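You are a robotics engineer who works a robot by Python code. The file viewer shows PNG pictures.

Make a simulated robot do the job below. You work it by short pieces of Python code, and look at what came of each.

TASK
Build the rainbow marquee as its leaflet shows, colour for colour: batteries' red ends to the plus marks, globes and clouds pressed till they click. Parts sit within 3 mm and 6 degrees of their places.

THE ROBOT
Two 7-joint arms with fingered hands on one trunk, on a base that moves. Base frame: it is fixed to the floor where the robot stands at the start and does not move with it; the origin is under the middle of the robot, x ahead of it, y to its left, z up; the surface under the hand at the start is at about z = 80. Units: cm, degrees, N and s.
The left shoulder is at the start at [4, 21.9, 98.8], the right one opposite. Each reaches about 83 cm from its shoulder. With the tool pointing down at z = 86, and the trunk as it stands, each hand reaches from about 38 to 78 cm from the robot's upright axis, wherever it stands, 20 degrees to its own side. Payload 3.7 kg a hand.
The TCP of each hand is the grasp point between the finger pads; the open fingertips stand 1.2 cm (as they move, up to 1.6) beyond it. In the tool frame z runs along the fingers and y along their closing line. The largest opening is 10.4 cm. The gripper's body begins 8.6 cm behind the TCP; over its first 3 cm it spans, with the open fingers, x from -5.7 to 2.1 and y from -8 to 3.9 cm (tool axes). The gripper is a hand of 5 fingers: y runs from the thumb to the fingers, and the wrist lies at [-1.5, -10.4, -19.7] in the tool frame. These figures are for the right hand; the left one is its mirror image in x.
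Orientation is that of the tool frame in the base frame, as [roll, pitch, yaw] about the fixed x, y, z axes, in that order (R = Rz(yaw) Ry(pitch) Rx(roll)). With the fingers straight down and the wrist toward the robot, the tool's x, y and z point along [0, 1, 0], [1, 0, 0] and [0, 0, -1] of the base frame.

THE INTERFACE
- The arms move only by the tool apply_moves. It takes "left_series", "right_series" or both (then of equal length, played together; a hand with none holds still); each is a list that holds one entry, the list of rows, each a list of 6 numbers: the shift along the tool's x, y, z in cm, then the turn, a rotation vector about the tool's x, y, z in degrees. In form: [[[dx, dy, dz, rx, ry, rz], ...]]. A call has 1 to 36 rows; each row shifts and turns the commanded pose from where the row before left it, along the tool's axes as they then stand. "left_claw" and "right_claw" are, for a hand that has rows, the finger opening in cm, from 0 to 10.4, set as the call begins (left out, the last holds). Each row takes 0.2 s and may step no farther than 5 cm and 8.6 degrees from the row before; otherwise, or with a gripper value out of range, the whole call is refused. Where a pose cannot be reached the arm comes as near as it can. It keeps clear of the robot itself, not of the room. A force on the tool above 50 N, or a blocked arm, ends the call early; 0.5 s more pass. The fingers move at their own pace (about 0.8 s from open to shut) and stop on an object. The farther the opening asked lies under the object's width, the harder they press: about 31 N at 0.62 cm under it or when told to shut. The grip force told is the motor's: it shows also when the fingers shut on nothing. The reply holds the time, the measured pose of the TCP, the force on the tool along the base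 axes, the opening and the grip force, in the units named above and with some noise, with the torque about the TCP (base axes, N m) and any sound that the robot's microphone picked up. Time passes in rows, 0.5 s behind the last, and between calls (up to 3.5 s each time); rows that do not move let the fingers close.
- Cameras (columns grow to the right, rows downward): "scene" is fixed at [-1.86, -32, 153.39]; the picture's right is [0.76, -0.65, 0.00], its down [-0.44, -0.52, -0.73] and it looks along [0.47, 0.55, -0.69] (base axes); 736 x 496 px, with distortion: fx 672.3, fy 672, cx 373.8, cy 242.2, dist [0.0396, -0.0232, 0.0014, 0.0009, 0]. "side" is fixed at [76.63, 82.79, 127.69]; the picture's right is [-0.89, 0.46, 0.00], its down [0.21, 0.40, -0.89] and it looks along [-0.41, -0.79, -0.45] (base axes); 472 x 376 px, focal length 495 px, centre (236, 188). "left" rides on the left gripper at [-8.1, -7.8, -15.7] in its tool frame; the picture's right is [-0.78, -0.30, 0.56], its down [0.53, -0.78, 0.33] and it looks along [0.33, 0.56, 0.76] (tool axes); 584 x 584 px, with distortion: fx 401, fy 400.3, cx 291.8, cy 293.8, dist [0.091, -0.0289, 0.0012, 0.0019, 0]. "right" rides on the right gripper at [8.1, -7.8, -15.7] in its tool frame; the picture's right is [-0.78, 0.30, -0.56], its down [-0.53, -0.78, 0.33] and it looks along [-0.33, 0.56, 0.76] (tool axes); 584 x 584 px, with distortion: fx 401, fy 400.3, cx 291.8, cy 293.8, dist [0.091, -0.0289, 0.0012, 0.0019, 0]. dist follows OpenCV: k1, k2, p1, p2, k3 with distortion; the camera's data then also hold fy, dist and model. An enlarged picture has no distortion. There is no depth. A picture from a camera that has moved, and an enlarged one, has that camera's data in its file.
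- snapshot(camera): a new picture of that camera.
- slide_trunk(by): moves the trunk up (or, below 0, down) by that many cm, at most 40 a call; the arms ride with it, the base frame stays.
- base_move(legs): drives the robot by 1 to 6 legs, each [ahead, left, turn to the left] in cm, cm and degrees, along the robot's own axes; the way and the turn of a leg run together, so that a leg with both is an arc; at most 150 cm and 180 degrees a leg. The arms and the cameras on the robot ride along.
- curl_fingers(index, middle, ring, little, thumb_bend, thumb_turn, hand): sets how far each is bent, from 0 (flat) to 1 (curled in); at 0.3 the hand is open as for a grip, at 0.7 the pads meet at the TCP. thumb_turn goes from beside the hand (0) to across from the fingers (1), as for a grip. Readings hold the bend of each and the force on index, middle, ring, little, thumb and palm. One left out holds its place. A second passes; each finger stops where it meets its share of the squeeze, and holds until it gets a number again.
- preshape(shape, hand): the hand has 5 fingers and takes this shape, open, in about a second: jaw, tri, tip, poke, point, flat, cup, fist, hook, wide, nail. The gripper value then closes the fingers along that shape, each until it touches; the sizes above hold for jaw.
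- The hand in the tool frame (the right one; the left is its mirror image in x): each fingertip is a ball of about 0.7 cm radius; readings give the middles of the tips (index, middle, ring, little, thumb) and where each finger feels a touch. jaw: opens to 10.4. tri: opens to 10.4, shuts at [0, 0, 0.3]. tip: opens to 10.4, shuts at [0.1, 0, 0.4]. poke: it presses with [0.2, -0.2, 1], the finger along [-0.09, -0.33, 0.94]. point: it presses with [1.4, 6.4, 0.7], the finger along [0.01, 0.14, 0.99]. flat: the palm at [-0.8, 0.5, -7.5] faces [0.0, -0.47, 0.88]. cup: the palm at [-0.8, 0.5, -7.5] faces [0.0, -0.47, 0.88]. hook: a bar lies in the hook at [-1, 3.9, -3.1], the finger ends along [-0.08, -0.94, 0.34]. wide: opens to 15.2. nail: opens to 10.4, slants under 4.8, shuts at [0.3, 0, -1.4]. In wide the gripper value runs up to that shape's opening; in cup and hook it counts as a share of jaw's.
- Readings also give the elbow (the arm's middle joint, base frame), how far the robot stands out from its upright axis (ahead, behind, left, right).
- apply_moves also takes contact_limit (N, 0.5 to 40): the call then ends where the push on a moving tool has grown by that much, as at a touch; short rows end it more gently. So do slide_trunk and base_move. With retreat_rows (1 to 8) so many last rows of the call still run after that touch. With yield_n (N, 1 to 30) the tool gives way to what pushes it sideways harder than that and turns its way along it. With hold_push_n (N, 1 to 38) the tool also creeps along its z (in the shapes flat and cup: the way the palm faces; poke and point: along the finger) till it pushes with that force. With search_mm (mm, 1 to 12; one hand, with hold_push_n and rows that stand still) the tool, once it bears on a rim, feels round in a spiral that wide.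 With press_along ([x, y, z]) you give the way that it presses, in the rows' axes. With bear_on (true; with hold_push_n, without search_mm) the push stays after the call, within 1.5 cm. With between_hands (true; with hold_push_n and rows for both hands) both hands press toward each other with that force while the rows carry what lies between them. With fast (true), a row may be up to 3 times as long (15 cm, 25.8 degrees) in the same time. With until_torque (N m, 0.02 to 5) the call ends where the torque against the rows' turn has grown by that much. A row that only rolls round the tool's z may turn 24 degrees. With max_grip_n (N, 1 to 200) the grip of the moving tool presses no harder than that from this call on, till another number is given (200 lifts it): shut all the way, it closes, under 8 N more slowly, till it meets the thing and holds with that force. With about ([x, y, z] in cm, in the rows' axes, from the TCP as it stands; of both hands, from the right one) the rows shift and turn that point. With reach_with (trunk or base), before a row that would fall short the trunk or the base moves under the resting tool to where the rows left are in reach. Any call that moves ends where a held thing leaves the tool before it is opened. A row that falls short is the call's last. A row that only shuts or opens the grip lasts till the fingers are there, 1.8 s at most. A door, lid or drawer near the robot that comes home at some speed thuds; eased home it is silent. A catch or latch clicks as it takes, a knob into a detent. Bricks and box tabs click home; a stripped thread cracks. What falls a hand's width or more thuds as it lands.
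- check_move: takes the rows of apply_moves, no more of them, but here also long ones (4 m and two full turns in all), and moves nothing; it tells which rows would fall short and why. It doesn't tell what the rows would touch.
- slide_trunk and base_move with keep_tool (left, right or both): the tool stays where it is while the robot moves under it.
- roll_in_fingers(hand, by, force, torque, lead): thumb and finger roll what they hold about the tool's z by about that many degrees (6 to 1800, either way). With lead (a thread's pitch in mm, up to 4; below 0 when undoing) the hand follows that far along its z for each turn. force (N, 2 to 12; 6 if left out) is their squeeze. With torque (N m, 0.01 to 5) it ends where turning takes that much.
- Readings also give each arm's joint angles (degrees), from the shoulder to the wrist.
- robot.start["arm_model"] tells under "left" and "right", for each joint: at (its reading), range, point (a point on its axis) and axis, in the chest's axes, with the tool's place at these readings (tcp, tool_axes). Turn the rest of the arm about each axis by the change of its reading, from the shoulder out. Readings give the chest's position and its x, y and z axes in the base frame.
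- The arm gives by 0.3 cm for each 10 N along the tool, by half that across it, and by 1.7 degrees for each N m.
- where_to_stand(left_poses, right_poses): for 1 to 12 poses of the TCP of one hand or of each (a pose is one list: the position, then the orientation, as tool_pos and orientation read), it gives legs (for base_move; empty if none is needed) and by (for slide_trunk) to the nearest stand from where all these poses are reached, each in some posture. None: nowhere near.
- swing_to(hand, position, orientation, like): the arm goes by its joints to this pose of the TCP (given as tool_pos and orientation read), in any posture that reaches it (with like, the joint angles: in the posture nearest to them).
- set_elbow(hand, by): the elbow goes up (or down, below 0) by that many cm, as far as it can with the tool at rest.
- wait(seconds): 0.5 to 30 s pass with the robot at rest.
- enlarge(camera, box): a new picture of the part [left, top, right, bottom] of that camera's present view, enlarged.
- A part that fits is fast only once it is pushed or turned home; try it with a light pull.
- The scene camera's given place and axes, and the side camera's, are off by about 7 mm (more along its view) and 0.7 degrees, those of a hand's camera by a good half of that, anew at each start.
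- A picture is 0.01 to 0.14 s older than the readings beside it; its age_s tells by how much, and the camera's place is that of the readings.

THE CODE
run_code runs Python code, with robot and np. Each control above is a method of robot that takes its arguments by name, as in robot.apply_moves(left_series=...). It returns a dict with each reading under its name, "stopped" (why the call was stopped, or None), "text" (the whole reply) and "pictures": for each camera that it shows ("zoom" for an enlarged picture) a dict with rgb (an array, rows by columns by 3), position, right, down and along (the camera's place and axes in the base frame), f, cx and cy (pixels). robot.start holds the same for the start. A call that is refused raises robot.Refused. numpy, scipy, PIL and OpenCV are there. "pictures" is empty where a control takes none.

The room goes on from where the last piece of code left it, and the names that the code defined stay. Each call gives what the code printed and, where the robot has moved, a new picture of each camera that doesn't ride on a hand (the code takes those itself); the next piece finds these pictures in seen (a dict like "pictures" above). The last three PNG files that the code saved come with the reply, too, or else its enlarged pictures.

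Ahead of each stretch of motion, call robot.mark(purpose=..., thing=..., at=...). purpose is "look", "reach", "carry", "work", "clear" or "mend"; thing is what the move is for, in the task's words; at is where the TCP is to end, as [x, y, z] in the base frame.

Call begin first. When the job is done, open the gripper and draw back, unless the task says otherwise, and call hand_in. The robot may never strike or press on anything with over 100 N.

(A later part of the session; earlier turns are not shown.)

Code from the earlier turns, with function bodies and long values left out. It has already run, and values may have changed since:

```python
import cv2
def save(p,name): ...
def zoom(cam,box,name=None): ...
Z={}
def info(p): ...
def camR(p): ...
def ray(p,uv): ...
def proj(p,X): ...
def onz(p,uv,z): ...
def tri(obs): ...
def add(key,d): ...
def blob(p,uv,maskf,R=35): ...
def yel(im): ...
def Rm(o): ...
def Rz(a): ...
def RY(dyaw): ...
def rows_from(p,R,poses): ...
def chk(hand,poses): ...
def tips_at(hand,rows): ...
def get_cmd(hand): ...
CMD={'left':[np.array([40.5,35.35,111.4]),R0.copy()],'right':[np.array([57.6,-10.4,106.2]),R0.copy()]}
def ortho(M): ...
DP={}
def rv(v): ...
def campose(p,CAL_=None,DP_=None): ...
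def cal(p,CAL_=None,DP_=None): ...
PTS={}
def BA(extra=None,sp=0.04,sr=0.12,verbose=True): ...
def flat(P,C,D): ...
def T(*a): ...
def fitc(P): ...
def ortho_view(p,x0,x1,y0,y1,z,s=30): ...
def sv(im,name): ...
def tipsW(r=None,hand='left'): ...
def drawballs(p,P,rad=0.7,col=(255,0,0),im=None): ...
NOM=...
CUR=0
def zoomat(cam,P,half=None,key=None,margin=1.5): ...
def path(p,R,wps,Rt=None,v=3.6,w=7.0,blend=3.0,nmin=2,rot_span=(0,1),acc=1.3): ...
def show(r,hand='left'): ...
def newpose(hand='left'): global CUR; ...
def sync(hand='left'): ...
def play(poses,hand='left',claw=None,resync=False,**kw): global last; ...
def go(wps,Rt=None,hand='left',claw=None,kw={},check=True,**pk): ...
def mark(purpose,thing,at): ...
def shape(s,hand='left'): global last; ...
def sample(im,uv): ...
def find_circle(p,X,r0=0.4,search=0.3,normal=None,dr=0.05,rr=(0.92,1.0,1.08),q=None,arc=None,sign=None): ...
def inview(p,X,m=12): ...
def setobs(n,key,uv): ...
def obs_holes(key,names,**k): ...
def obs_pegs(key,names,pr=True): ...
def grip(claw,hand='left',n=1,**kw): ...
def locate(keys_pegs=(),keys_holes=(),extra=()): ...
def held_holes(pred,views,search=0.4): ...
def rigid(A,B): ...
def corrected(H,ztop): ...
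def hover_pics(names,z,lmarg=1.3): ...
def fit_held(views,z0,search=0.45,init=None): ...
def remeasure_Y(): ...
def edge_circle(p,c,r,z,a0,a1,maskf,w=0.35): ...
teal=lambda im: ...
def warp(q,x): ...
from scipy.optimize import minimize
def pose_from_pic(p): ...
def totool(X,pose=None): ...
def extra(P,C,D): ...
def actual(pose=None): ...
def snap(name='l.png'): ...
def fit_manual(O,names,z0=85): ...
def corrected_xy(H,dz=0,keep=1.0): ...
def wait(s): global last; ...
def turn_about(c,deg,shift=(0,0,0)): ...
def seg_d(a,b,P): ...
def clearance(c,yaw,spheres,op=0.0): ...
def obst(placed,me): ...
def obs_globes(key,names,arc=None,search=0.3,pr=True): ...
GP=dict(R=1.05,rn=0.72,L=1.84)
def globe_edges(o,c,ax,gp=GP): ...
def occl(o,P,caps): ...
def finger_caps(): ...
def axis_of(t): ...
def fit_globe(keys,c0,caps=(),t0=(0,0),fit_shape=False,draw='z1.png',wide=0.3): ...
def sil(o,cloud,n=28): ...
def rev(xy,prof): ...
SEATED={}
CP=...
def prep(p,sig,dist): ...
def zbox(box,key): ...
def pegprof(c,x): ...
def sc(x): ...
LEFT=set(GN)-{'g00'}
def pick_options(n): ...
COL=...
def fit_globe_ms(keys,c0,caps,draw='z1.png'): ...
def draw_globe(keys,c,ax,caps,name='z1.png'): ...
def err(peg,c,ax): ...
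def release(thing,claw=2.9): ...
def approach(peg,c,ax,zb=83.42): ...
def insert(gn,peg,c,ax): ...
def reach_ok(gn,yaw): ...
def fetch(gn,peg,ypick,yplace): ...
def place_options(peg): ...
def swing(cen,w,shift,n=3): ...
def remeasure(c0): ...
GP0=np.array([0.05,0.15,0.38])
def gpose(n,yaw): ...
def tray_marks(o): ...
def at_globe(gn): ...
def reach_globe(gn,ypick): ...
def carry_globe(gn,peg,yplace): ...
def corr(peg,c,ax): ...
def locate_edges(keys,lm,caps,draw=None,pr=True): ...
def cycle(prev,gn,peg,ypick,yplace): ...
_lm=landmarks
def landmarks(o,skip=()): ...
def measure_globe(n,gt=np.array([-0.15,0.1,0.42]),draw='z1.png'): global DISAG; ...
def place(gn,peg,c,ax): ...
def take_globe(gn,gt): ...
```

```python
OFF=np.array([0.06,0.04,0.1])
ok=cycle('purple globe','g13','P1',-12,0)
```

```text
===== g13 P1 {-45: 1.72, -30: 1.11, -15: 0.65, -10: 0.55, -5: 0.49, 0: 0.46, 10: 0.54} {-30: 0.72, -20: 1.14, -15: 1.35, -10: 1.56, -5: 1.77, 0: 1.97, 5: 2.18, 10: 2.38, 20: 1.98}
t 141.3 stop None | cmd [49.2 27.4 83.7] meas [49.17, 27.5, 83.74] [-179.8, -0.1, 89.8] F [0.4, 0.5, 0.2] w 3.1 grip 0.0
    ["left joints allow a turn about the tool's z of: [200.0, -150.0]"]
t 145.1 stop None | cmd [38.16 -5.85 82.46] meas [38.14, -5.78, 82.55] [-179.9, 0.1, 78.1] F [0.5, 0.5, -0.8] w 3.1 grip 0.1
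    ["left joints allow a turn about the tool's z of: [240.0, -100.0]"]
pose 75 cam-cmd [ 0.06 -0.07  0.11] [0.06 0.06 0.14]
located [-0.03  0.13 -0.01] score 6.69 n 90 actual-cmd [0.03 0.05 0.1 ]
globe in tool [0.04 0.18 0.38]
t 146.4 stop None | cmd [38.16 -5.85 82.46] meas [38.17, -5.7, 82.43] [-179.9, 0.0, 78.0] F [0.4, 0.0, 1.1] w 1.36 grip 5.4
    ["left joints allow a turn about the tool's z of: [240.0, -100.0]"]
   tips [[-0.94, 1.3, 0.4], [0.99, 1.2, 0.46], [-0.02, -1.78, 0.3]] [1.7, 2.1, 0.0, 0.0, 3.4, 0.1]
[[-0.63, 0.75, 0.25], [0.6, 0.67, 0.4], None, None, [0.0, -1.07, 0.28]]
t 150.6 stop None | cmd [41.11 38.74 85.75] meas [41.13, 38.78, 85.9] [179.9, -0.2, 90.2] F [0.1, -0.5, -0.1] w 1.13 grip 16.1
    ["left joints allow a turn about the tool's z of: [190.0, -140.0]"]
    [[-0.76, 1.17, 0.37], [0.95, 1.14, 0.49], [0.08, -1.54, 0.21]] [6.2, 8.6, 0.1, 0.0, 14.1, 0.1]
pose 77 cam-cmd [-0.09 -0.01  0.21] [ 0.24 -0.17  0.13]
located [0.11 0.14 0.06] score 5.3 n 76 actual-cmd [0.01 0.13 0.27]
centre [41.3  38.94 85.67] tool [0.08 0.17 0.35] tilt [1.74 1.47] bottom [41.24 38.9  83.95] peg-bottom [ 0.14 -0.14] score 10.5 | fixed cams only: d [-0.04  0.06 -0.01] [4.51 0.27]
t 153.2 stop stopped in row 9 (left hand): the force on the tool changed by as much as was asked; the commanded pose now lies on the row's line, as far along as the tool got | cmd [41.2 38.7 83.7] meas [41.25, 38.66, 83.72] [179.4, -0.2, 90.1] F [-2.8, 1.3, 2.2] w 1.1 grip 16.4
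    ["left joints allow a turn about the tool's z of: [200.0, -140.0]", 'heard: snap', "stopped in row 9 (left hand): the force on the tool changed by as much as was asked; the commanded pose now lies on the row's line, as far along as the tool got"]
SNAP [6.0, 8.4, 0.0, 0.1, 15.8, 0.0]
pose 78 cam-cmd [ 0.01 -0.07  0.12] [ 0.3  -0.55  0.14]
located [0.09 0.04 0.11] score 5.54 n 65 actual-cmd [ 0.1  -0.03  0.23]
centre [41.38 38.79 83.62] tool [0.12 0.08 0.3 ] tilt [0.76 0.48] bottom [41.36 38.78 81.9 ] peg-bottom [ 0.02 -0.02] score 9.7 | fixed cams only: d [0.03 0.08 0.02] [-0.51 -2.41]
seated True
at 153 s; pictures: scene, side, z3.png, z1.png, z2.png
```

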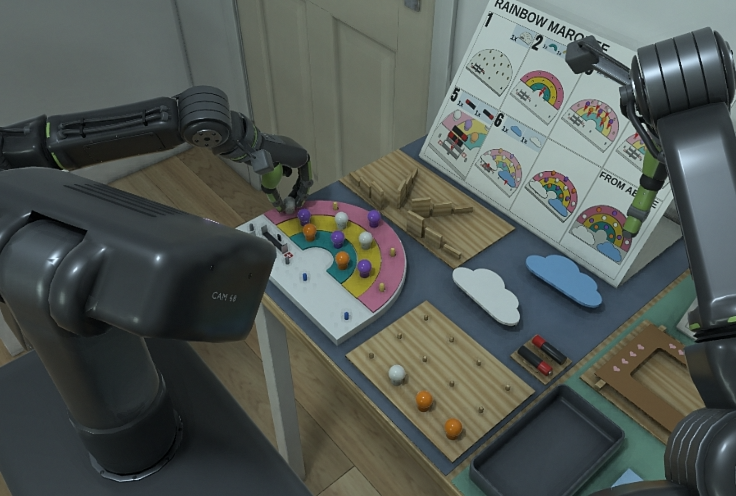

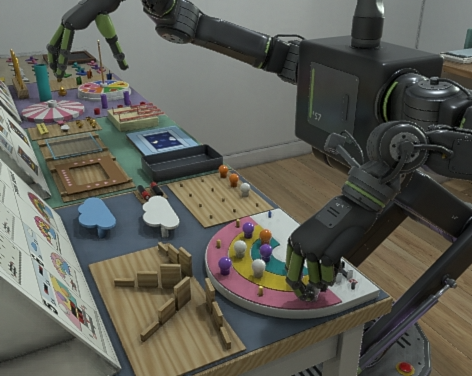

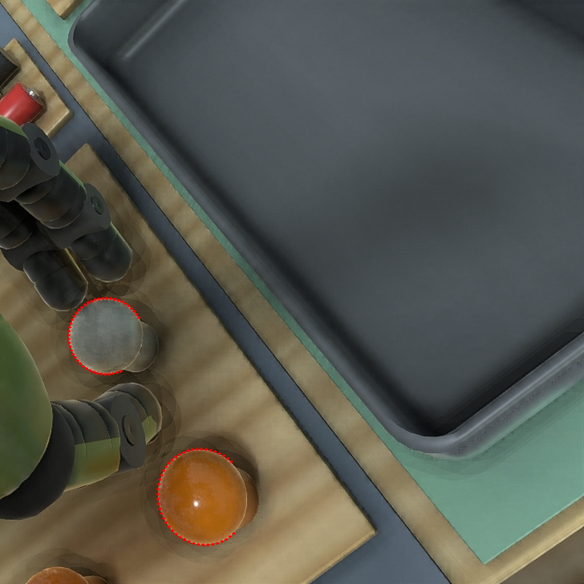

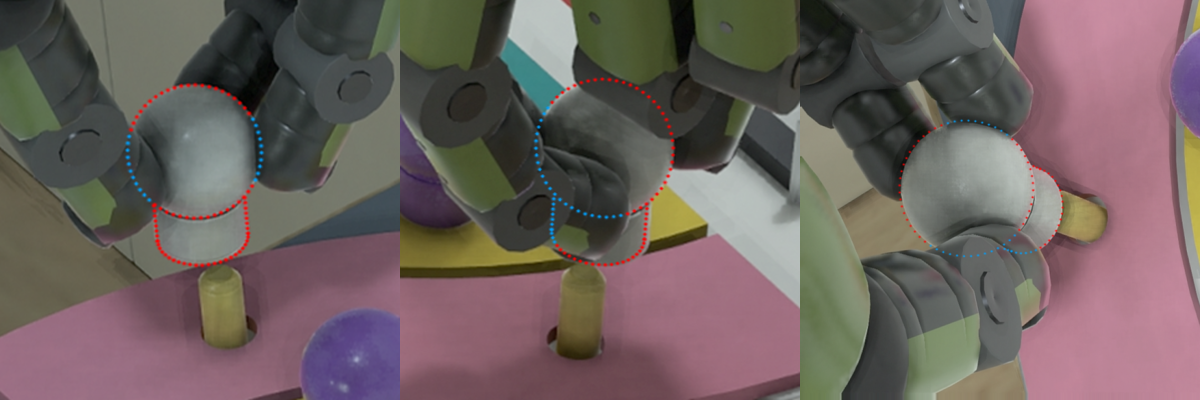

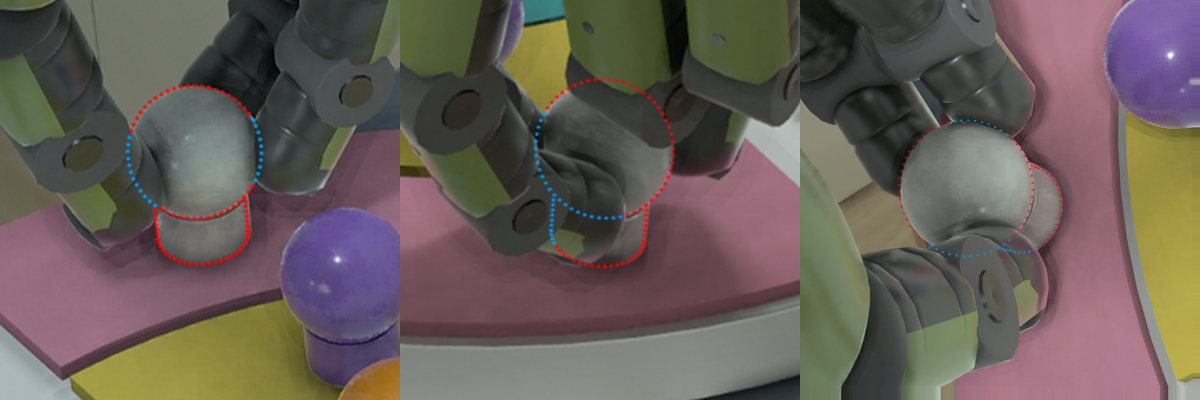

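```python
print([(y,reach_ok('g22',y)) for y in (-5,-10,-15,-20,-30)],pick_options('g22'))
y=next(y for y in (-10,-15,-20,-30) if reach_ok('g22',y+5) and reach_ok('g22',y))
ok=cycle('white globe','g22','P2',y,-8)
```

```text
[(-5, True), (-10, True), (-15, True), (-20, True), (-30, True)] {-45: 0.84, -30: 1.68, -15: 2.29, -10: 2.5, -5: 2.71, 0: 2.91, 10: 2.49}
===== g22 P2 {-45: 0.84, -30: 1.68, -15: 2.29, -10: 2.5, -5: 2.71, 0: 2.91, 10: 2.49} {-30: 1.76, -20: 1.48, -15: 1.38, -10: 1.32, -5: 1.29, 0: 1.3, 5: 1.34, 10: 1.42, 20: 1.23}
t 154.3 stop None | cmd [41.2  38.7  83.88] meas [41.43, 38.58, 83.81] [179.9, 0.1, 90.2] F [0.6, -0.9, 0.1] w 2.97 grip 0.0
    ["left joints allow a turn about the tool's z of: [200.0, -140.0]"]
t 158.5 stop None | cmd [33.17 -0.84 82.46] meas [33.1, -1.02, 82.51] [179.8, 0.0, 80.1] F [0.3, -0.2, -0.3] w 2.97 grip 0.1
    ["left joints allow a turn about the tool's z of: [260.0, -100.0]"]
pose 80 cam-cmd [-0.06 -0.11  0.17] [-0.14 -0.13  0.06]
located [-0.02  0.02 -0.01] score 5.14 n 85 actual-cmd [-0.08 -0.09  0.16]
globe in tool [0.2  0.27 0.44]
t 159.6 stop None | cmd [33.17 -0.84 82.46] meas [33.11, -1.02, 82.53] [179.8, 0.0, 80.1] F [-0.7, -0.2, -0.7] w 1.22 grip 5.4
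    ["left joints allow a turn about the tool's z of: [260.0, -100.0]"]
   tips [[-0.92, 1.23, 0.42], [0.98, 1.4, 0.39], [-0.08, -1.72, 0.36]] [1.0, 1.0, 0.0, 0.0, 2.2, 0.1]
[[-0.6, 0.74, 0.37], [0.6, 0.96, 0.33], None, None, [-0.06, -1.04, 0.25]]
t 163.7 stop None | cmd [47.01 34.45 85.75] meas [47.05, 34.4, 85.63] [-180.0, 0.2, 82.2] F [0.1, -0.5, 0.4] w 1.22 grip 11.4
    ["left joints allow a turn about the tool's z of: [180.0, -160.0]"]
    [[-0.85, 1.2, 0.41], [0.87, 1.22, 0.42], [-0.01, -1.52, 0.27]] [4.7, 7.4, 0.0, 0.0, 11.3, 0.0]
pose 82 cam-cmd [ 0.13 -0.08  0.15] [ 0.05 -0.03  0.19]
located [ 0.01  0.09 -0.13] score 6.41 n 150 actual-cmd [0.14 0.01 0.02]
centre [47.38 34.56 85.37] tool [0.13 0.21 0.4 ] tilt [0.31 1.51] bottom [47.37 34.52 83.66] peg-bottom [-0.09 -0.07] score 10.8 | fixed cams only: d [-0.05  0.01  0.01] [2.7  2.21]
t 165.8 stop None | cmd [46.92 34.36 83.18] meas [47.04, 34.45, 83.77] [179.5, 0.0, 82.2] F [2.3, 0.6, 9.3] w 1.29 grip 16.1
    ["left joints allow a turn about the tool's z of: [180.0, -150.0]", 'heard: snap']
SNAP [7.9, 12.5, 0.1, 0.1, 15.9, 0.0]
pose 83 cam-cmd [0.2  0.   0.75] [ 0.03 -0.49  0.23]
located [-0.06  0.02 -0.05] score 6.45 n 115 actual-cmd [0.15 0.02 0.69]
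centre [47.37 34.56 83.43] tool [0.22 0.27 0.44] tilt [ 7.65 10.28] bottom [47.15 34.25 81.76] peg-bottom [0.13 0.19] score 8.7 | fixed cams only: d [0.12 0.14 0.03] [4.92 7.23]
seated False
at 166 s; pictures: scene, side, z3.png, z1.png, z2.png
```

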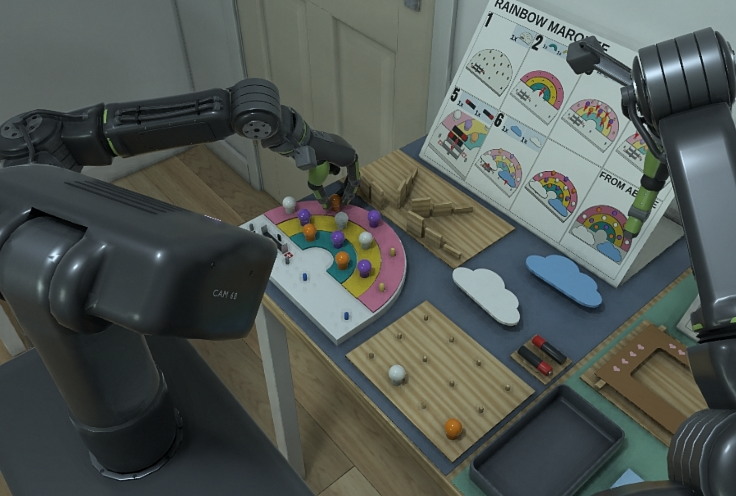

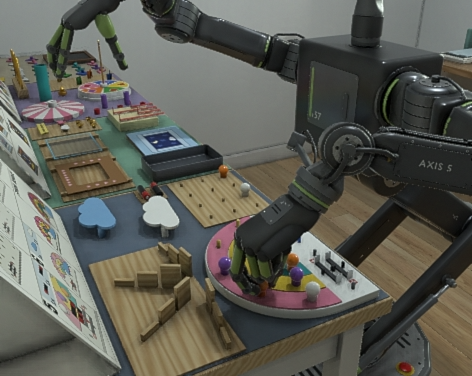

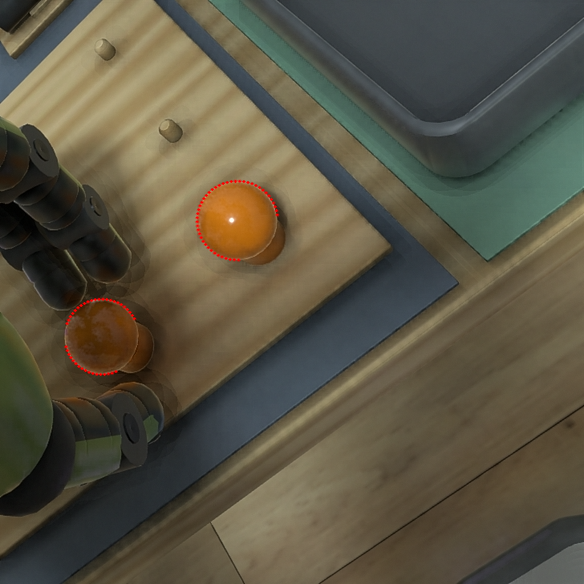

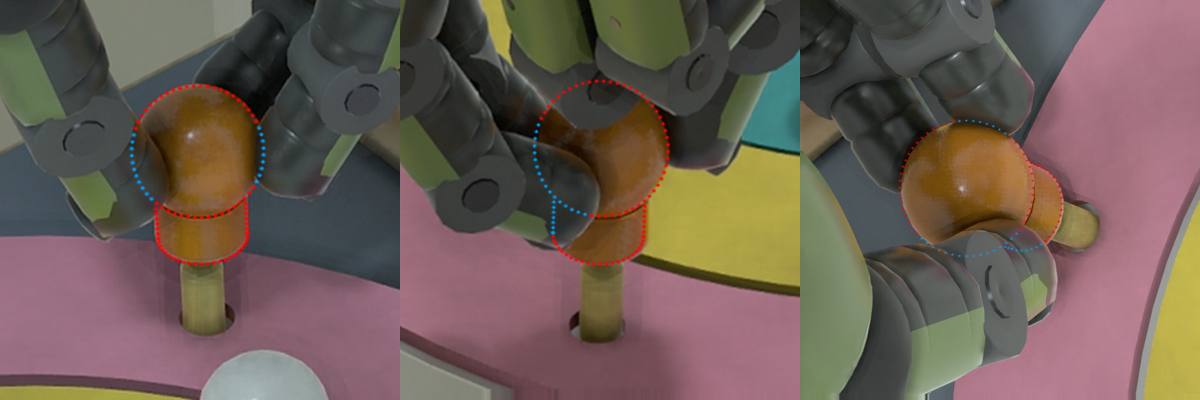

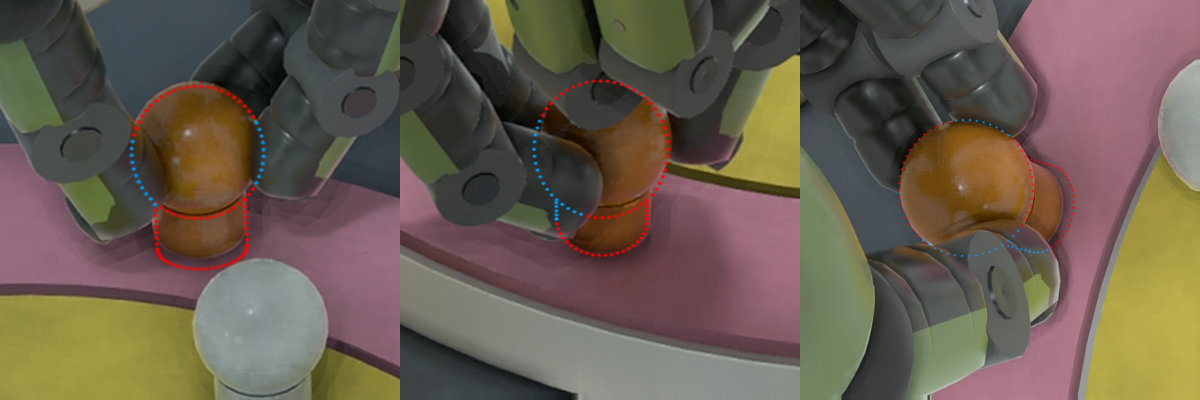

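```python
def fit_sphere(keys,c0,caps):
    V=[]
    for k in keys:
        q=cal(Z[k]); P,N,W=globe_edges(q['position'],c0,np.array([0,0,1.])); m=(occl(q['position'],P[:60],caps)>0)
        V.append((q,P[:60][m],N[:60][m],prep(q,0.012,np.linalg.norm(c0-q['position']))))
    f=lambda x:-np.concatenate([np.sqrt(np.minimum(60,np.linalg.norm(sample(im,proj(q,P+x+N*0.035))-sample(im,proj(q,P+x-N*0.035)),axis=1))) for q,P,N,im in V]).mean()
    g=np.arange(-0.2,0.21,0.05); x=min((f(np.array([a,b,c])),(a,b,c)) for a in g for b in g for c in g)[1]
    s=minimize(f,np.array(x),method='Nelder-Mead',options=dict(initial_simplex=np.array(x)+np.vstack([np.zeros(3),np.eye(3)*0.03]),xatol=0.002,fatol=1e-4))
    return c0+s.x
c0=np.r_[PTS['pegP2'][:2],83.62]; caps=finger_caps()+[(v,v,1.05) for v in SEATED.values()]
c=fit_sphere(['scene_g','side_g','left_g'],c0,caps); print('P2',c-c0); draw_globe(['scene_g','side_g','left_g'],c,np.array([0,0,1.]),caps,'z2.png')
def check_seated(names):
    for n in names:
        c0=np.r_[PTS['peg'+n][:2],83.62]
        for cam in ('scene','side'): zoomat(cam,c0,margin=3,key=cam+'_s')
        print(n,fit_sphere(['scene_s','side_s'],c0,finger_caps()+[(v,v,1.05) for k,v in SEATED.items() if k!=n])-c0)
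check_seated(['P3','P1','Y4','Y3'])
```

```text
P2 [-0.07 -0.05  0.11]
P3 [0.04 0.07 0.01]
P1 [0.01 0.03 0.01]
Y4 [-0.07 -0.12  0.23]
Y3 [ 0.11  0.1  -0.06]
at 166 s; pictures: z2.png
```

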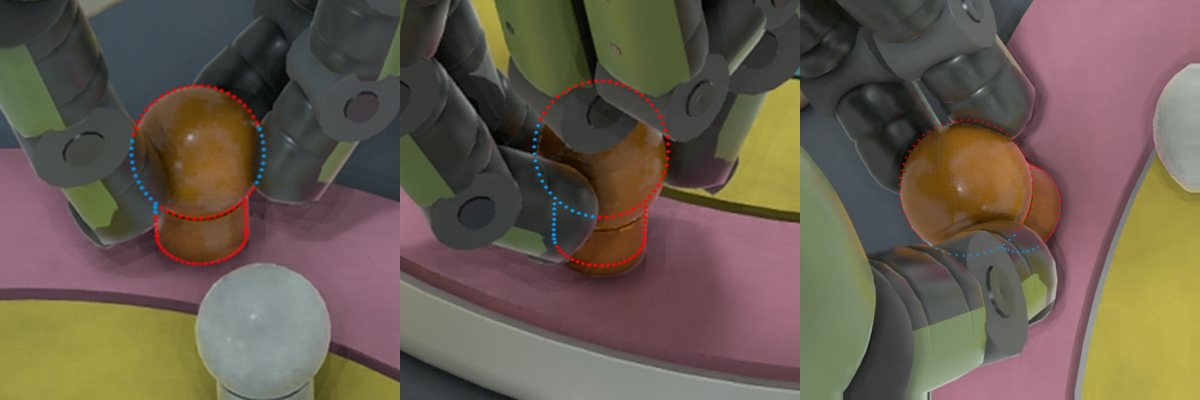

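```python
SEATED['P2']=np.r_[PTS['pegP2'][:2],83.62]
def insert(gn,peg,c,ax):
    d,bz=corr(peg,c,ax); p0,Q0=CMD['left']; p1=p0+d; D=bz-81.9; gt=totool(c)
    mark('work',COL[gn]+' globe',p1-[0,0,D+0.2])
    ds=[max(0.05,D-1.55),D-1.25,D-0.9,D-0.5]+list(np.arange(D-0.15,D+0.85,0.22))
    r=play([(p1-[0,0,x],Q0) for x in ds],contact_limit=11)
    ok='snap' in r['text']; print('SNAP' if ok else 'NO SNAP',r['left_finger forces'])
    snap(None); c0=np.r_[PTS['peg'+peg][:2],83.62]
    for cam in ('scene','side','left'): zoomat(cam,c0-[0,0,1.0],margin=3.3,key=cam+'_g')
    draw_globe(['scene_g','side_g','left_g'],c0,np.array([0,0,1.]),finger_caps(),'z2.png')
    if ok: SEATED[peg]=c0
    return ok
ok=cycle('orange globe','g23','P4',-8,0)
```

```text
===== g23 P4 {-45: 6.4, -30: 7.06, -15: 7.73, -10: 7.95, -5: 7.83, 0: 7.62, 10: 7.21} {-30: 0.81, -20: 1.23, -15: 1.45, -10: 1.41, -5: 1.33, 0: 1.29, 5: 1.28, 10: 1.31, 20: 1.48}
t 166.9 stop None | cmd [46.92 34.36 83.83] meas [46.88, 34.22, 83.77] [-179.9, 0.1, 82.3] F [0.7, -0.7, 0.5] w 2.95 grip 0.0
    ["left joints allow a turn about the tool's z of: [180.0, -150.0]"]
t 171.1 stop None | cmd [33.17 -5.86 82.46] meas [33.27, -5.88, 82.46] [-179.9, 0.0, 82.3] F [-0.2, 0.5, -0.1] w 2.88 grip 0.1
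    ["left joints allow a turn about the tool's z of: [260.0, -80.0]"]
pose 85 cam-cmd [0.26 0.06 0.01] [ 0.17 -0.12  0.21]
located [-0.04 -0.05 -0.07] score 6.26 n 45 actual-cmd [ 0.23  0.   -0.06]
globe in tool [ 0.06 -0.02  0.22]
t 172.2 stop None | cmd [33.17 -5.86 82.46] meas [33.34, -5.72, 82.43] [-179.9, 0.0, 82.3] F [0.2, 0.6, 0.5] w 1.16 grip 5.9
    ["left joints allow a turn about the tool's z of: [260.0, -80.0]"]
   tips [[-0.94, 1.11, 0.52], [0.9, 1.16, 0.37], [0.0, -1.72, 0.3]] [3.6, 2.1, 0.0, 0.0, 5.7, 0.0]
[[-0.61, 0.68, 0.33], [0.63, 0.67, 0.28], None, None, [0.0, -1.04, 0.31]]
t 175.8 stop None | cmd [46.98 20.54 85.75] meas [47.12, 20.53, 85.63] [-179.9, -0.1, 90.3] F [-0.1, -0.3, 0.3] w 0.88 grip 11.3
    ["left joints allow a turn about the tool's z of: [210.0, -140.0]"]
    [[-0.96, 1.01, 0.47], [0.72, 1.29, 0.39], [-0.07, -1.55, 0.33]] [6.7, 5.9, 0.1, 0.0, 11.4, 0.0]
pose 87 cam-cmd [ 0.21  0.12 -0.04] [0.19 0.12 0.34]
located [-0.01  0.05 -0.01] score 6.07 n 61 actual-cmd [ 0.19  0.17 -0.05]
centre [47.32 20.75 85.44] tool [0.04 0.15 0.27] tilt [-0.16 -1.42] bottom [47.33 20.8  83.72] peg-bottom [-0.08 -0.23] score 9.8 | fixed cams only: d [-0.04 -0.    0.02] [2.04 0.58]
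t 178.5 stop stopped in row 9 (left hand): the force on the tool changed by as much as was asked; the commanded pose now lies on the row's line, as far along as the tool got | cmd [46.9 20.4 83.6] meas [47.09, 20.45, 83.75] [179.8, 0.1, 90.3] F [-0.7, 1.2, 3.6] w 0.96 grip 15.7
    ["left joints allow a turn about the tool's z of: [210.0, -120.0]", 'heard: snap', "stopped in row 9 (left hand): the force on the tool changed by as much as was asked; the commanded pose now lies on the row's line, as far along as the tool got"]
SNAP [11.2, 8.4, 0.0, 0.1, 16.8, 0.1]
pose 88 cam-cmd [0.26 0.07 0.22] [-0.11 -0.34  0.19]
seated True
at 178 s; pictures: scene, side, z3.png, z1.png, z2.png
```

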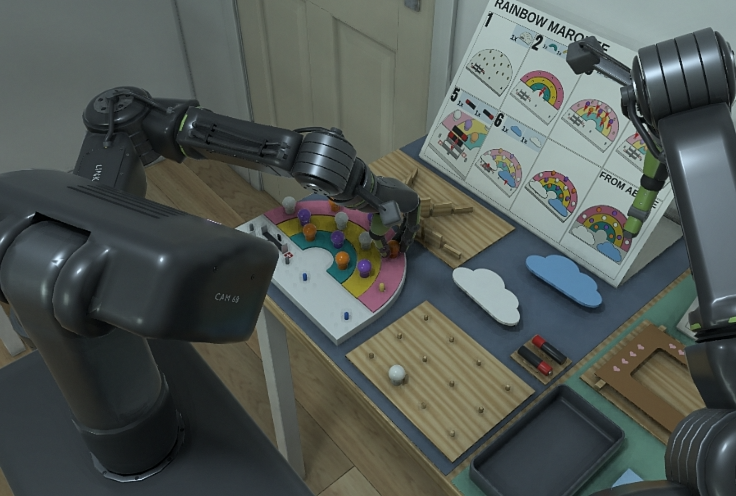

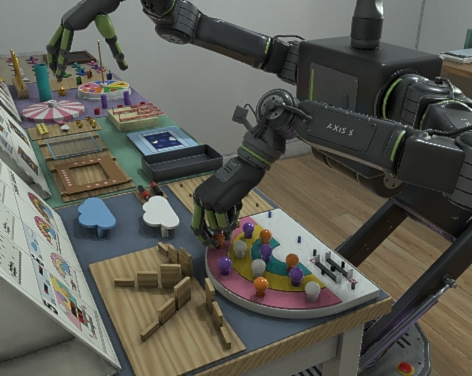

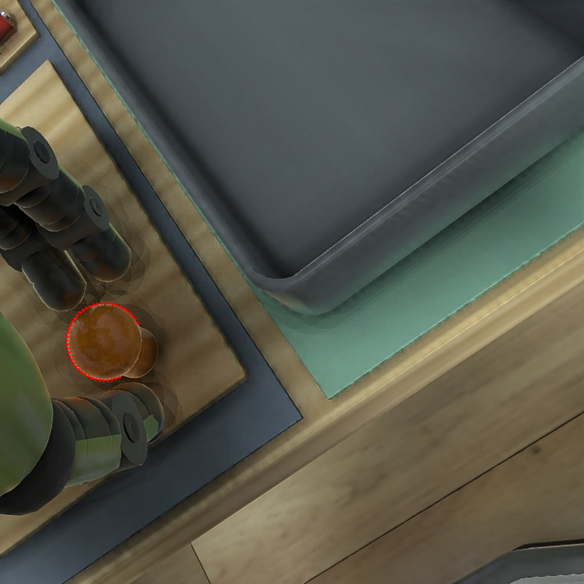

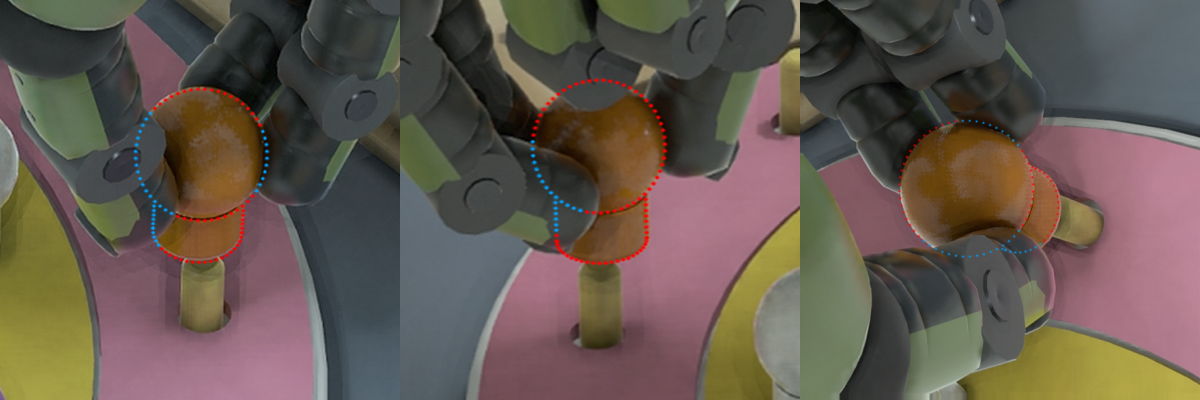

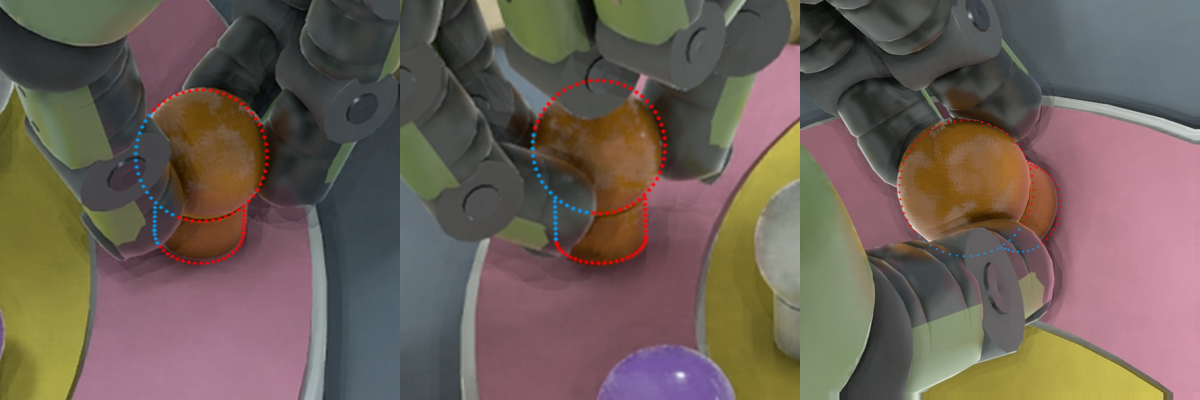

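```python
zoomat('side',np.array([[34.4,31.5,82.2],[34.4,37.5,82.2]]),margin=2.2,key='si_hold')
zoomat('scene',np.array([[34.4,31.5,82.2],[34.4,37.5,82.2]]),margin=2.2,key='sc_hold')
opts=[(y,reach_ok('g21',y)) for y in (-5,-10,-15,-20,-25,-30,-35,-40,-45)]; print(opts)
y=next(y for (y0,a),(y,b) in zip(opts,opts[1:]) if a and b)
ok=cycle('orange globe','g21','P5',y,-12)
```

```text
[(-5, True), (-10, True), (-15, True), (-20, True), (-25, True), (-30, True), (-35, True), (-40, True), (-45, True)]
===== g21 P5 None {-30: 1.55, -20: 1.98, -15: 2.18, -10: 2.36, -5: 2.16, 0: 1.96, 5: 1.75, 10: 1.54, 20: 1.12}
t 179.5 stop None | cmd [46.9  20.4  83.77] meas [46.79, 20.51, 83.79] [179.9, 0.0, 90.3] F [0.6, 0.4, -0.4] w 3.18 grip 0.1
    ["left joints allow a turn about the tool's z of: [210.0, -120.0]"]
t 182.7 stop None | cmd [33.17  4.16 82.46] meas [33.31, 4.14, 82.54] [-179.9, 0.3, 80.0] F [0.0, -0.1, 0.7] w 2.99 grip 0.1
    ["left joints allow a turn about the tool's z of: [260.0, -120.0]"]
pose 90 cam-cmd [0.17 0.07 0.21] [-0.13  0.09 -0.04]
located [-0.01 -0.02 -0.07] score 6.94 n 45 actual-cmd [0.16 0.05 0.13]
globe in tool [0.02 0.05 0.41]
t 184.2 stop None | cmd [33.17  4.16 82.46] meas [33.3, 4.13, 82.53] [-179.9, 0.2, 79.9] F [0.1, -0.4, 0.3] w 1.33 grip 8.0
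    ["left joints allow a turn about the tool's z of: [260.0, -120.0]"]
   tips [[-0.85, 1.24, 0.38], [0.9, 1.14, 0.39], [0.03, -1.62, 0.3]] [3.7, 3.3, 0.0, 0.0, 7.0, 0.1]
[[-0.57, 0.84, 0.46], [0.69, 0.85, 0.3], None, None, [-0.06, -0.98, 0.25]]
t 186.7 stop None | cmd [41.09 16.29 85.75] meas [41.06, 16.06, 85.87] [-180.0, -0.1, 78.4] F [0.2, -0.3, 0.0] w 1.2 grip 16.4
    ["left joints allow a turn about the tool's z of: [220.0, -140.0]"]
    [[-0.93, 1.02, 0.4], [0.93, 1.13, 0.37], [-0.18, -1.5, 0.36]] [8.1, 7.3, 0.0, 0.1, 14.6, 0.0]
pose 92 cam-cmd [ 0.07 -0.22  0.09] [ 0.09 -0.01  0.22]
located [-0.15  0.07  0.09] score 5.29 n 18 actual-cmd [-0.09 -0.15  0.18]
centre [41.22 16.18 85.49] tool [0.08 0.2  0.44] tilt [1.93 0.64] bottom [41.16 16.16 83.77] peg-bottom [0.19 0.12] score 11.7 | fixed cams only: d [ 0.01 -0.01  0.01] [2.12 1.43]
t 189.2 stop stopped in row 9 (left hand): the force on the tool changed by as much as was asked; the commanded pose now lies on the row's line, as far along as the tool got | cmd [41.23 16.34 83.8 ] meas [41.25, 16.27, 83.9] [179.6, 0.0, 77.7] F [-0.4, -1.2, 2.7] w 1.19 grip 16.1
    ["left joints allow a turn about the tool's z of: [230.0, -110.0]", 'heard: snap', "stopped in row 9 (left hand): the force on the tool changed by as much as was asked; the commanded pose now lies on the row's line, as far along as the tool got"]
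SNAP [9.1, 7.3, 0.0, 0.0, 15.8, 0.1]
pose 93 cam-cmd [ 0.1  -0.07  0.07] [-0.14 -0.4  -0.36]
seated True
at 189 s; pictures: scene, side, z3.png, z1.png, z2.png
```

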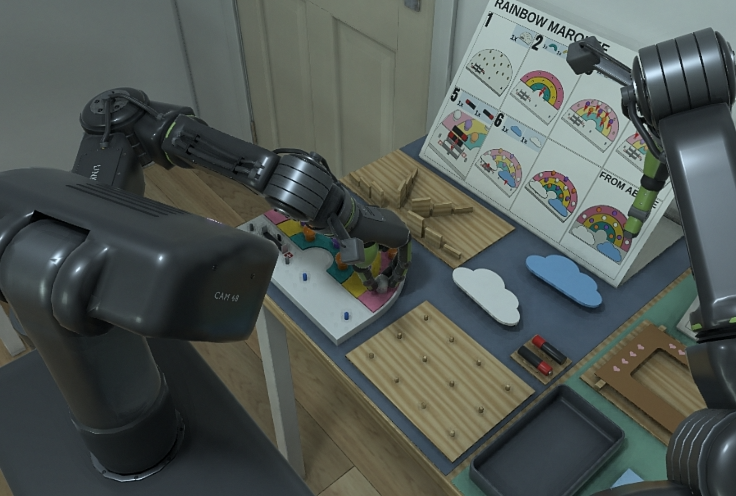

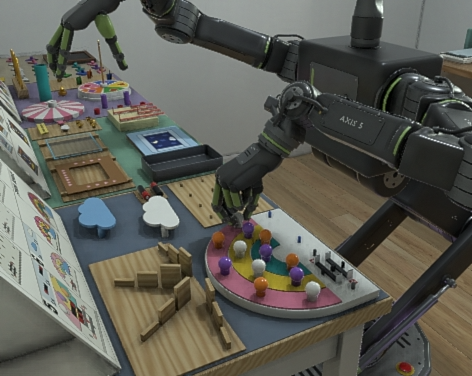

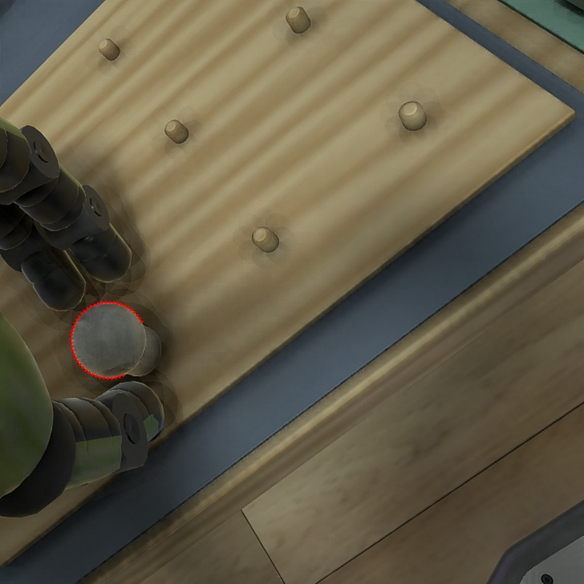

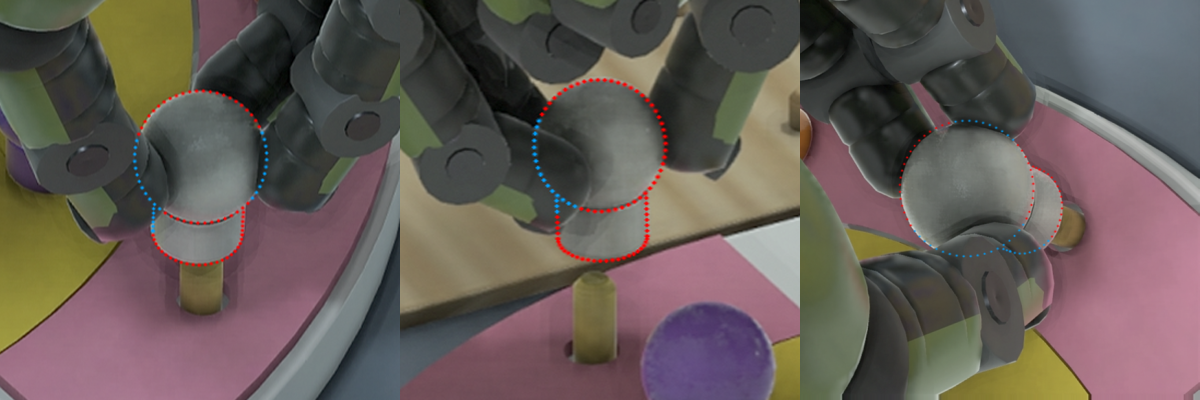

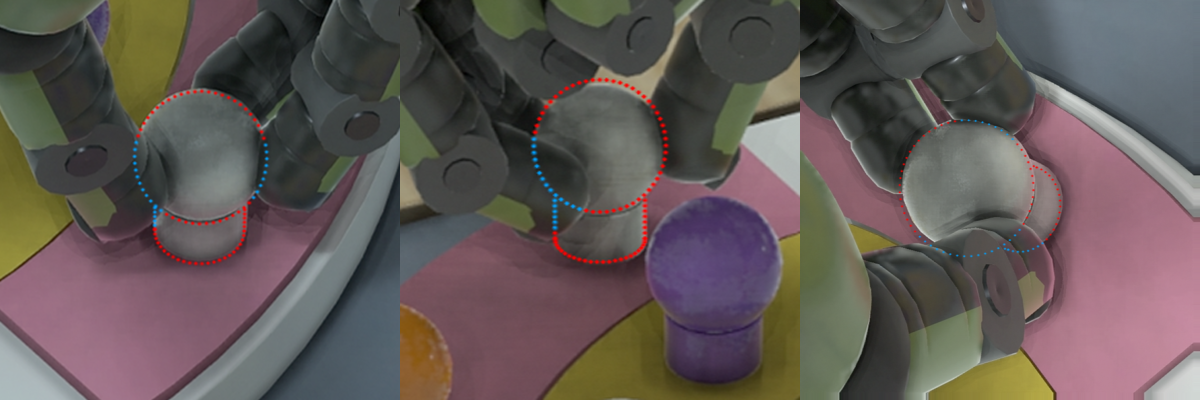

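```python
def up(im,s=2,g=0.75): return cv2.resize(np.clip((im/255.)**g*255,0,255).astype(np.uint8),None,fx=s,fy=s,interpolation=cv2.INTER_CUBIC)
sv(up(Z['si_hold']['rgb']),'z1.png'); sv(up(Z['sc_hold']['rgb'],1.5),'z2.png'); sv(up(Z['l_hold']['rgb'][120:440,60:500]),'z3.png')
```

```text
at 189 s; pictures: z1.png, z2.png, z3.png
```

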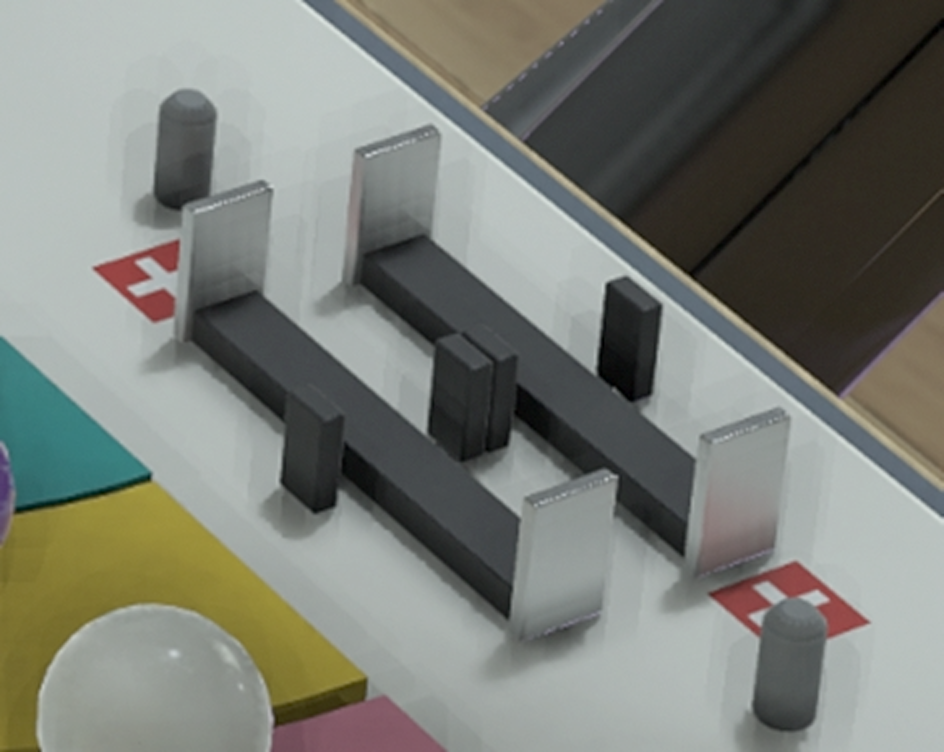

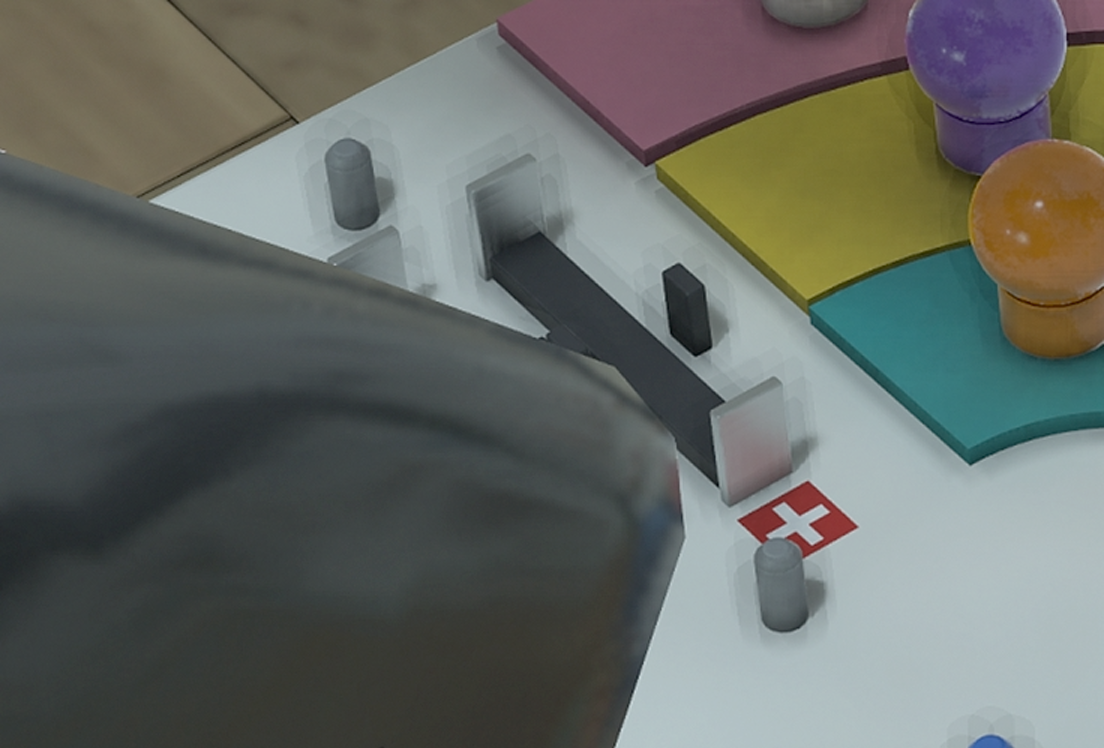

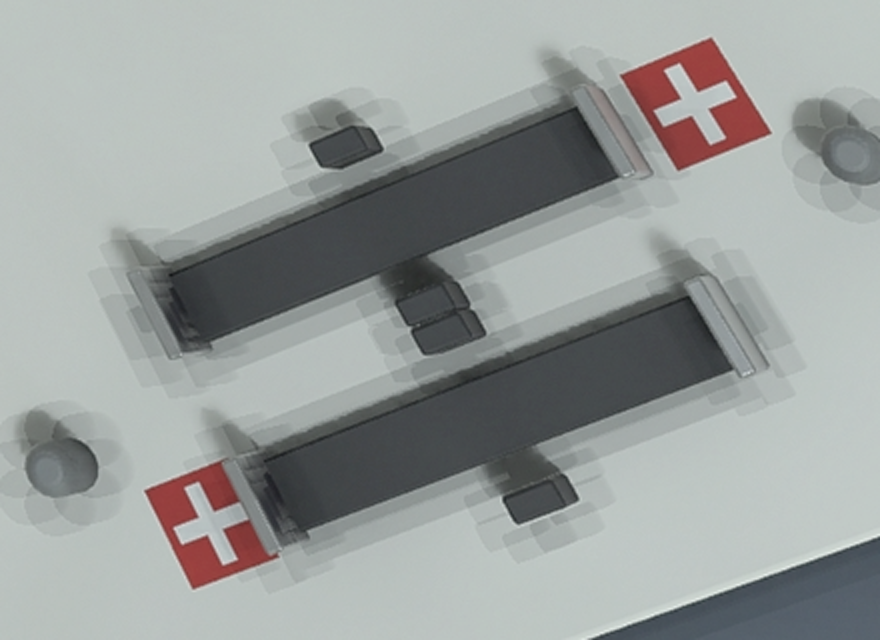

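```python
si=lambda u,v:('si_hold',((u+0.5)/2-0.5,(v+0.5)/2-0.5))
lh=lambda u,v:('l_hold',((u+0.5)/2-0.5+60,(v+0.5)/2-0.5+120))
sh=lambda u,v:('sc_hold',((u+0.5)/1.5-0.5,(v+0.5)/1.5-0.5))
for nm,a in dict(
 farR_top_xp=(si(187,208),lh(579,88),sh(774,378)), farR_top_xm=(si(268,184),lh(630,177),sh(714,412)),
 farL_top_xp=(si(528,500),lh(134,272),sh(533,156)), farL_top_xm=(si(611,472),lh(175,357),sh(471,186)),
 nearR_top_xp=(si(359,152),lh(694,280)), nearR_top_xm=(si(434,128),lh(747,374)),
 nearL_top_xp=(si(704,437),lh(229,462)), nearL_top_xm=(si(785,411),lh(275,553)),
 post_far=(si(315,407),lh(336,149),sh(685,278)), post_m1=(si(464,350),lh(423,305)), post_m2=(si(490,343),lh(438,336)), post_near=(si(634,294),lh(533,502)),
 bed_farR=(si(193,311),lh(577,110)), bed_nearR=(si(363,254),lh(690,297)), plus_far=(sh(799,523),lh(695,104)),plus_near=(si(789,606),lh(212,524))).items():
    print(nm,*T(*a))
for n in ('l27_batt',): pass
sv(ortho_view(Z['l_hold'],31,38,29,40,83.2,80),'z1.png')
```

```text
farR_top_xp [35.95 31.81 83.18] [0.03, 0.04, 0.04]
farR_top_xm [34.99 31.83 83.17] [0.03, 0.05, 0.05]
farL_top_xp [35.95 37.25 83.17] [0.01, 0.02, 0.03]
farL_top_xm [35.01 37.28 83.19] [0.02, 0.03, 0.04]
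nearR_top_xp [33.83 31.79 83.13] [0.01, 0.01]
nearR_top_xm [32.88 31.81 83.13] [0.01, 0.01]
nearL_top_xp [33.84 37.26 83.16] [0.01, 0.01]
nearL_top_xm [32.87 37.27 83.14] [0.01, 0.01]
post_far [36.38 34.56 82.66] [0.02, 0.05, 0.05]
post_m1 [34.57 34.55 82.7 ] [0.0, 0.0]
post_m2 [34.25 34.57 82.68] [0.01, 0.01]
post_near [32.47 34.54 82.66] [0.0, 0.0]
bed_farR [35.86 32.01 81.99] [0.06, 0.06]
bed_nearR [33.76 32.01 81.99] [0.05, 0.05]
plus_far [35.47 30.91 81.65] [0.03, 0.03]
plus_near [33.35 38.14 81.58] [0.0, 0.0]
at 189 s; pictures: z1.png
```

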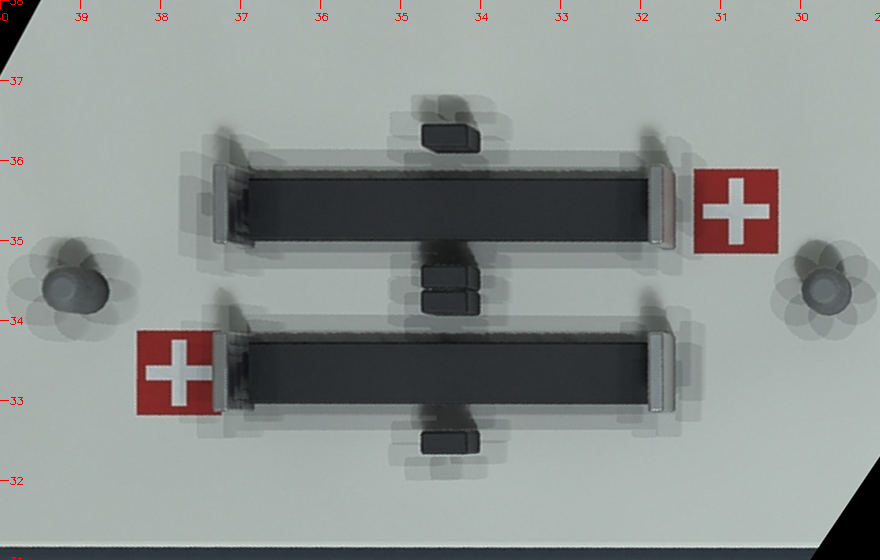

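```python
a=zoomat('scene',np.array([[44,-14,82],[56,-14,82],[44,2,82],[56,2,82]]),margin=1.5,key='sc_bt2')
b=zoomat('side',np.array([[44,-14,82],[56,-14,82],[44,2,82],[56,2,82]]),margin=1.5,key='si_bt2')
sv(up(a['rgb'],1.3),'z1.png'); sv(up(b['rgb'],2),'z2.png')
sv(np.hstack([ortho_view(a,42,58,-17,3,83.0,30),ortho_view(b,42,58,-17,3,83.0,30)]),'z3.png')
p0=CMD['left'][0]
for yaw in (-90,):
    for g in ([49,-5.4,81.75],[51.8,-5.4,81.75]):
        g=np.array(g); P1=path(*CMD['left'],[np.r_[p0[:2],89],np.r_[g[:2],88],g],RY(yaw),rot_span=(0.12,0.85),w=8); print(len(P1),chk('left',P1)['text'][:200])
        for h in ([35.47,34.5,84.1],[33.36,34.5,84.1]):
            h=np.array(h); print(h,chk('left',[(np.r_[p0[:2],89],CMD['left'][1]),(g+[0,0,6],RY(yaw)),(g,RY(yaw)),(g+[0,0,7],RY(yaw)),(h+[0,0,4],RY(yaw)),(h,RY(yaw))])['text'][:200])
```

```text
16 every row is in reach
left fingertips at the last pose, as now bent (base frame): [[48.1, -6.5, 81.4], [49.9, -6.5, 81.5], [51.5, -4.9, 88.3], [52.7, -4.8, 88.8], [48.9, -3.8, 81.5]]
[35.47 34.5  84.1 ] every row is in reach
left fingertips at the last pose, as now bent (base frame): [[34.6, 33.4, 83.7], [36.4, 33.4, 83.8], [38.0, 35.0, 90.6], [39.2, 35.1, 91.1], [35.4, 36.1, 83.8]]
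[33.36 34.5  84.1 ] every row is in reach
left fingertips at the last pose, as now bent (base frame): [[32.5, 33.4, 83.7], [34.3, 33.4, 83.8], [35.9, 35.0, 90.6], [37.1, 35.1, 91.1], [33.3, 36.1, 83.8]]
16 every row is in reach
left fingertips at the last pose, as now bent (base frame): [[50.9, -6.5, 81.4], [52.7, -6.5, 81.5], [54.3, -4.9, 88.3], [55.5, -4.8, 88.8], [51.7, -3.8, 81.5]]
[35.47 34.5  84.1 ] every row is in reach
left fingertips at the last pose, as now bent (base frame): [[34.6, 33.4, 83.7], [36.4, 33.4, 83.8], [38.0, 35.0, 90.6], [39.2, 35.1, 91.1], [35.4, 36.1, 83.8]]
[33.36 34.5  84.1 ] every row is in reach
left fingertips at the last pose, as now bent (base frame): [[32.5, 33.4, 83.7], [34.3, 33.4, 83.8], [35.9, 35.0, 90.6], [37.1, 35.1, 91.1], [33.3, 36.1, 83.8]]
at 189 s; pictures: scene, side, z1.png, z2.png, z3.png
```

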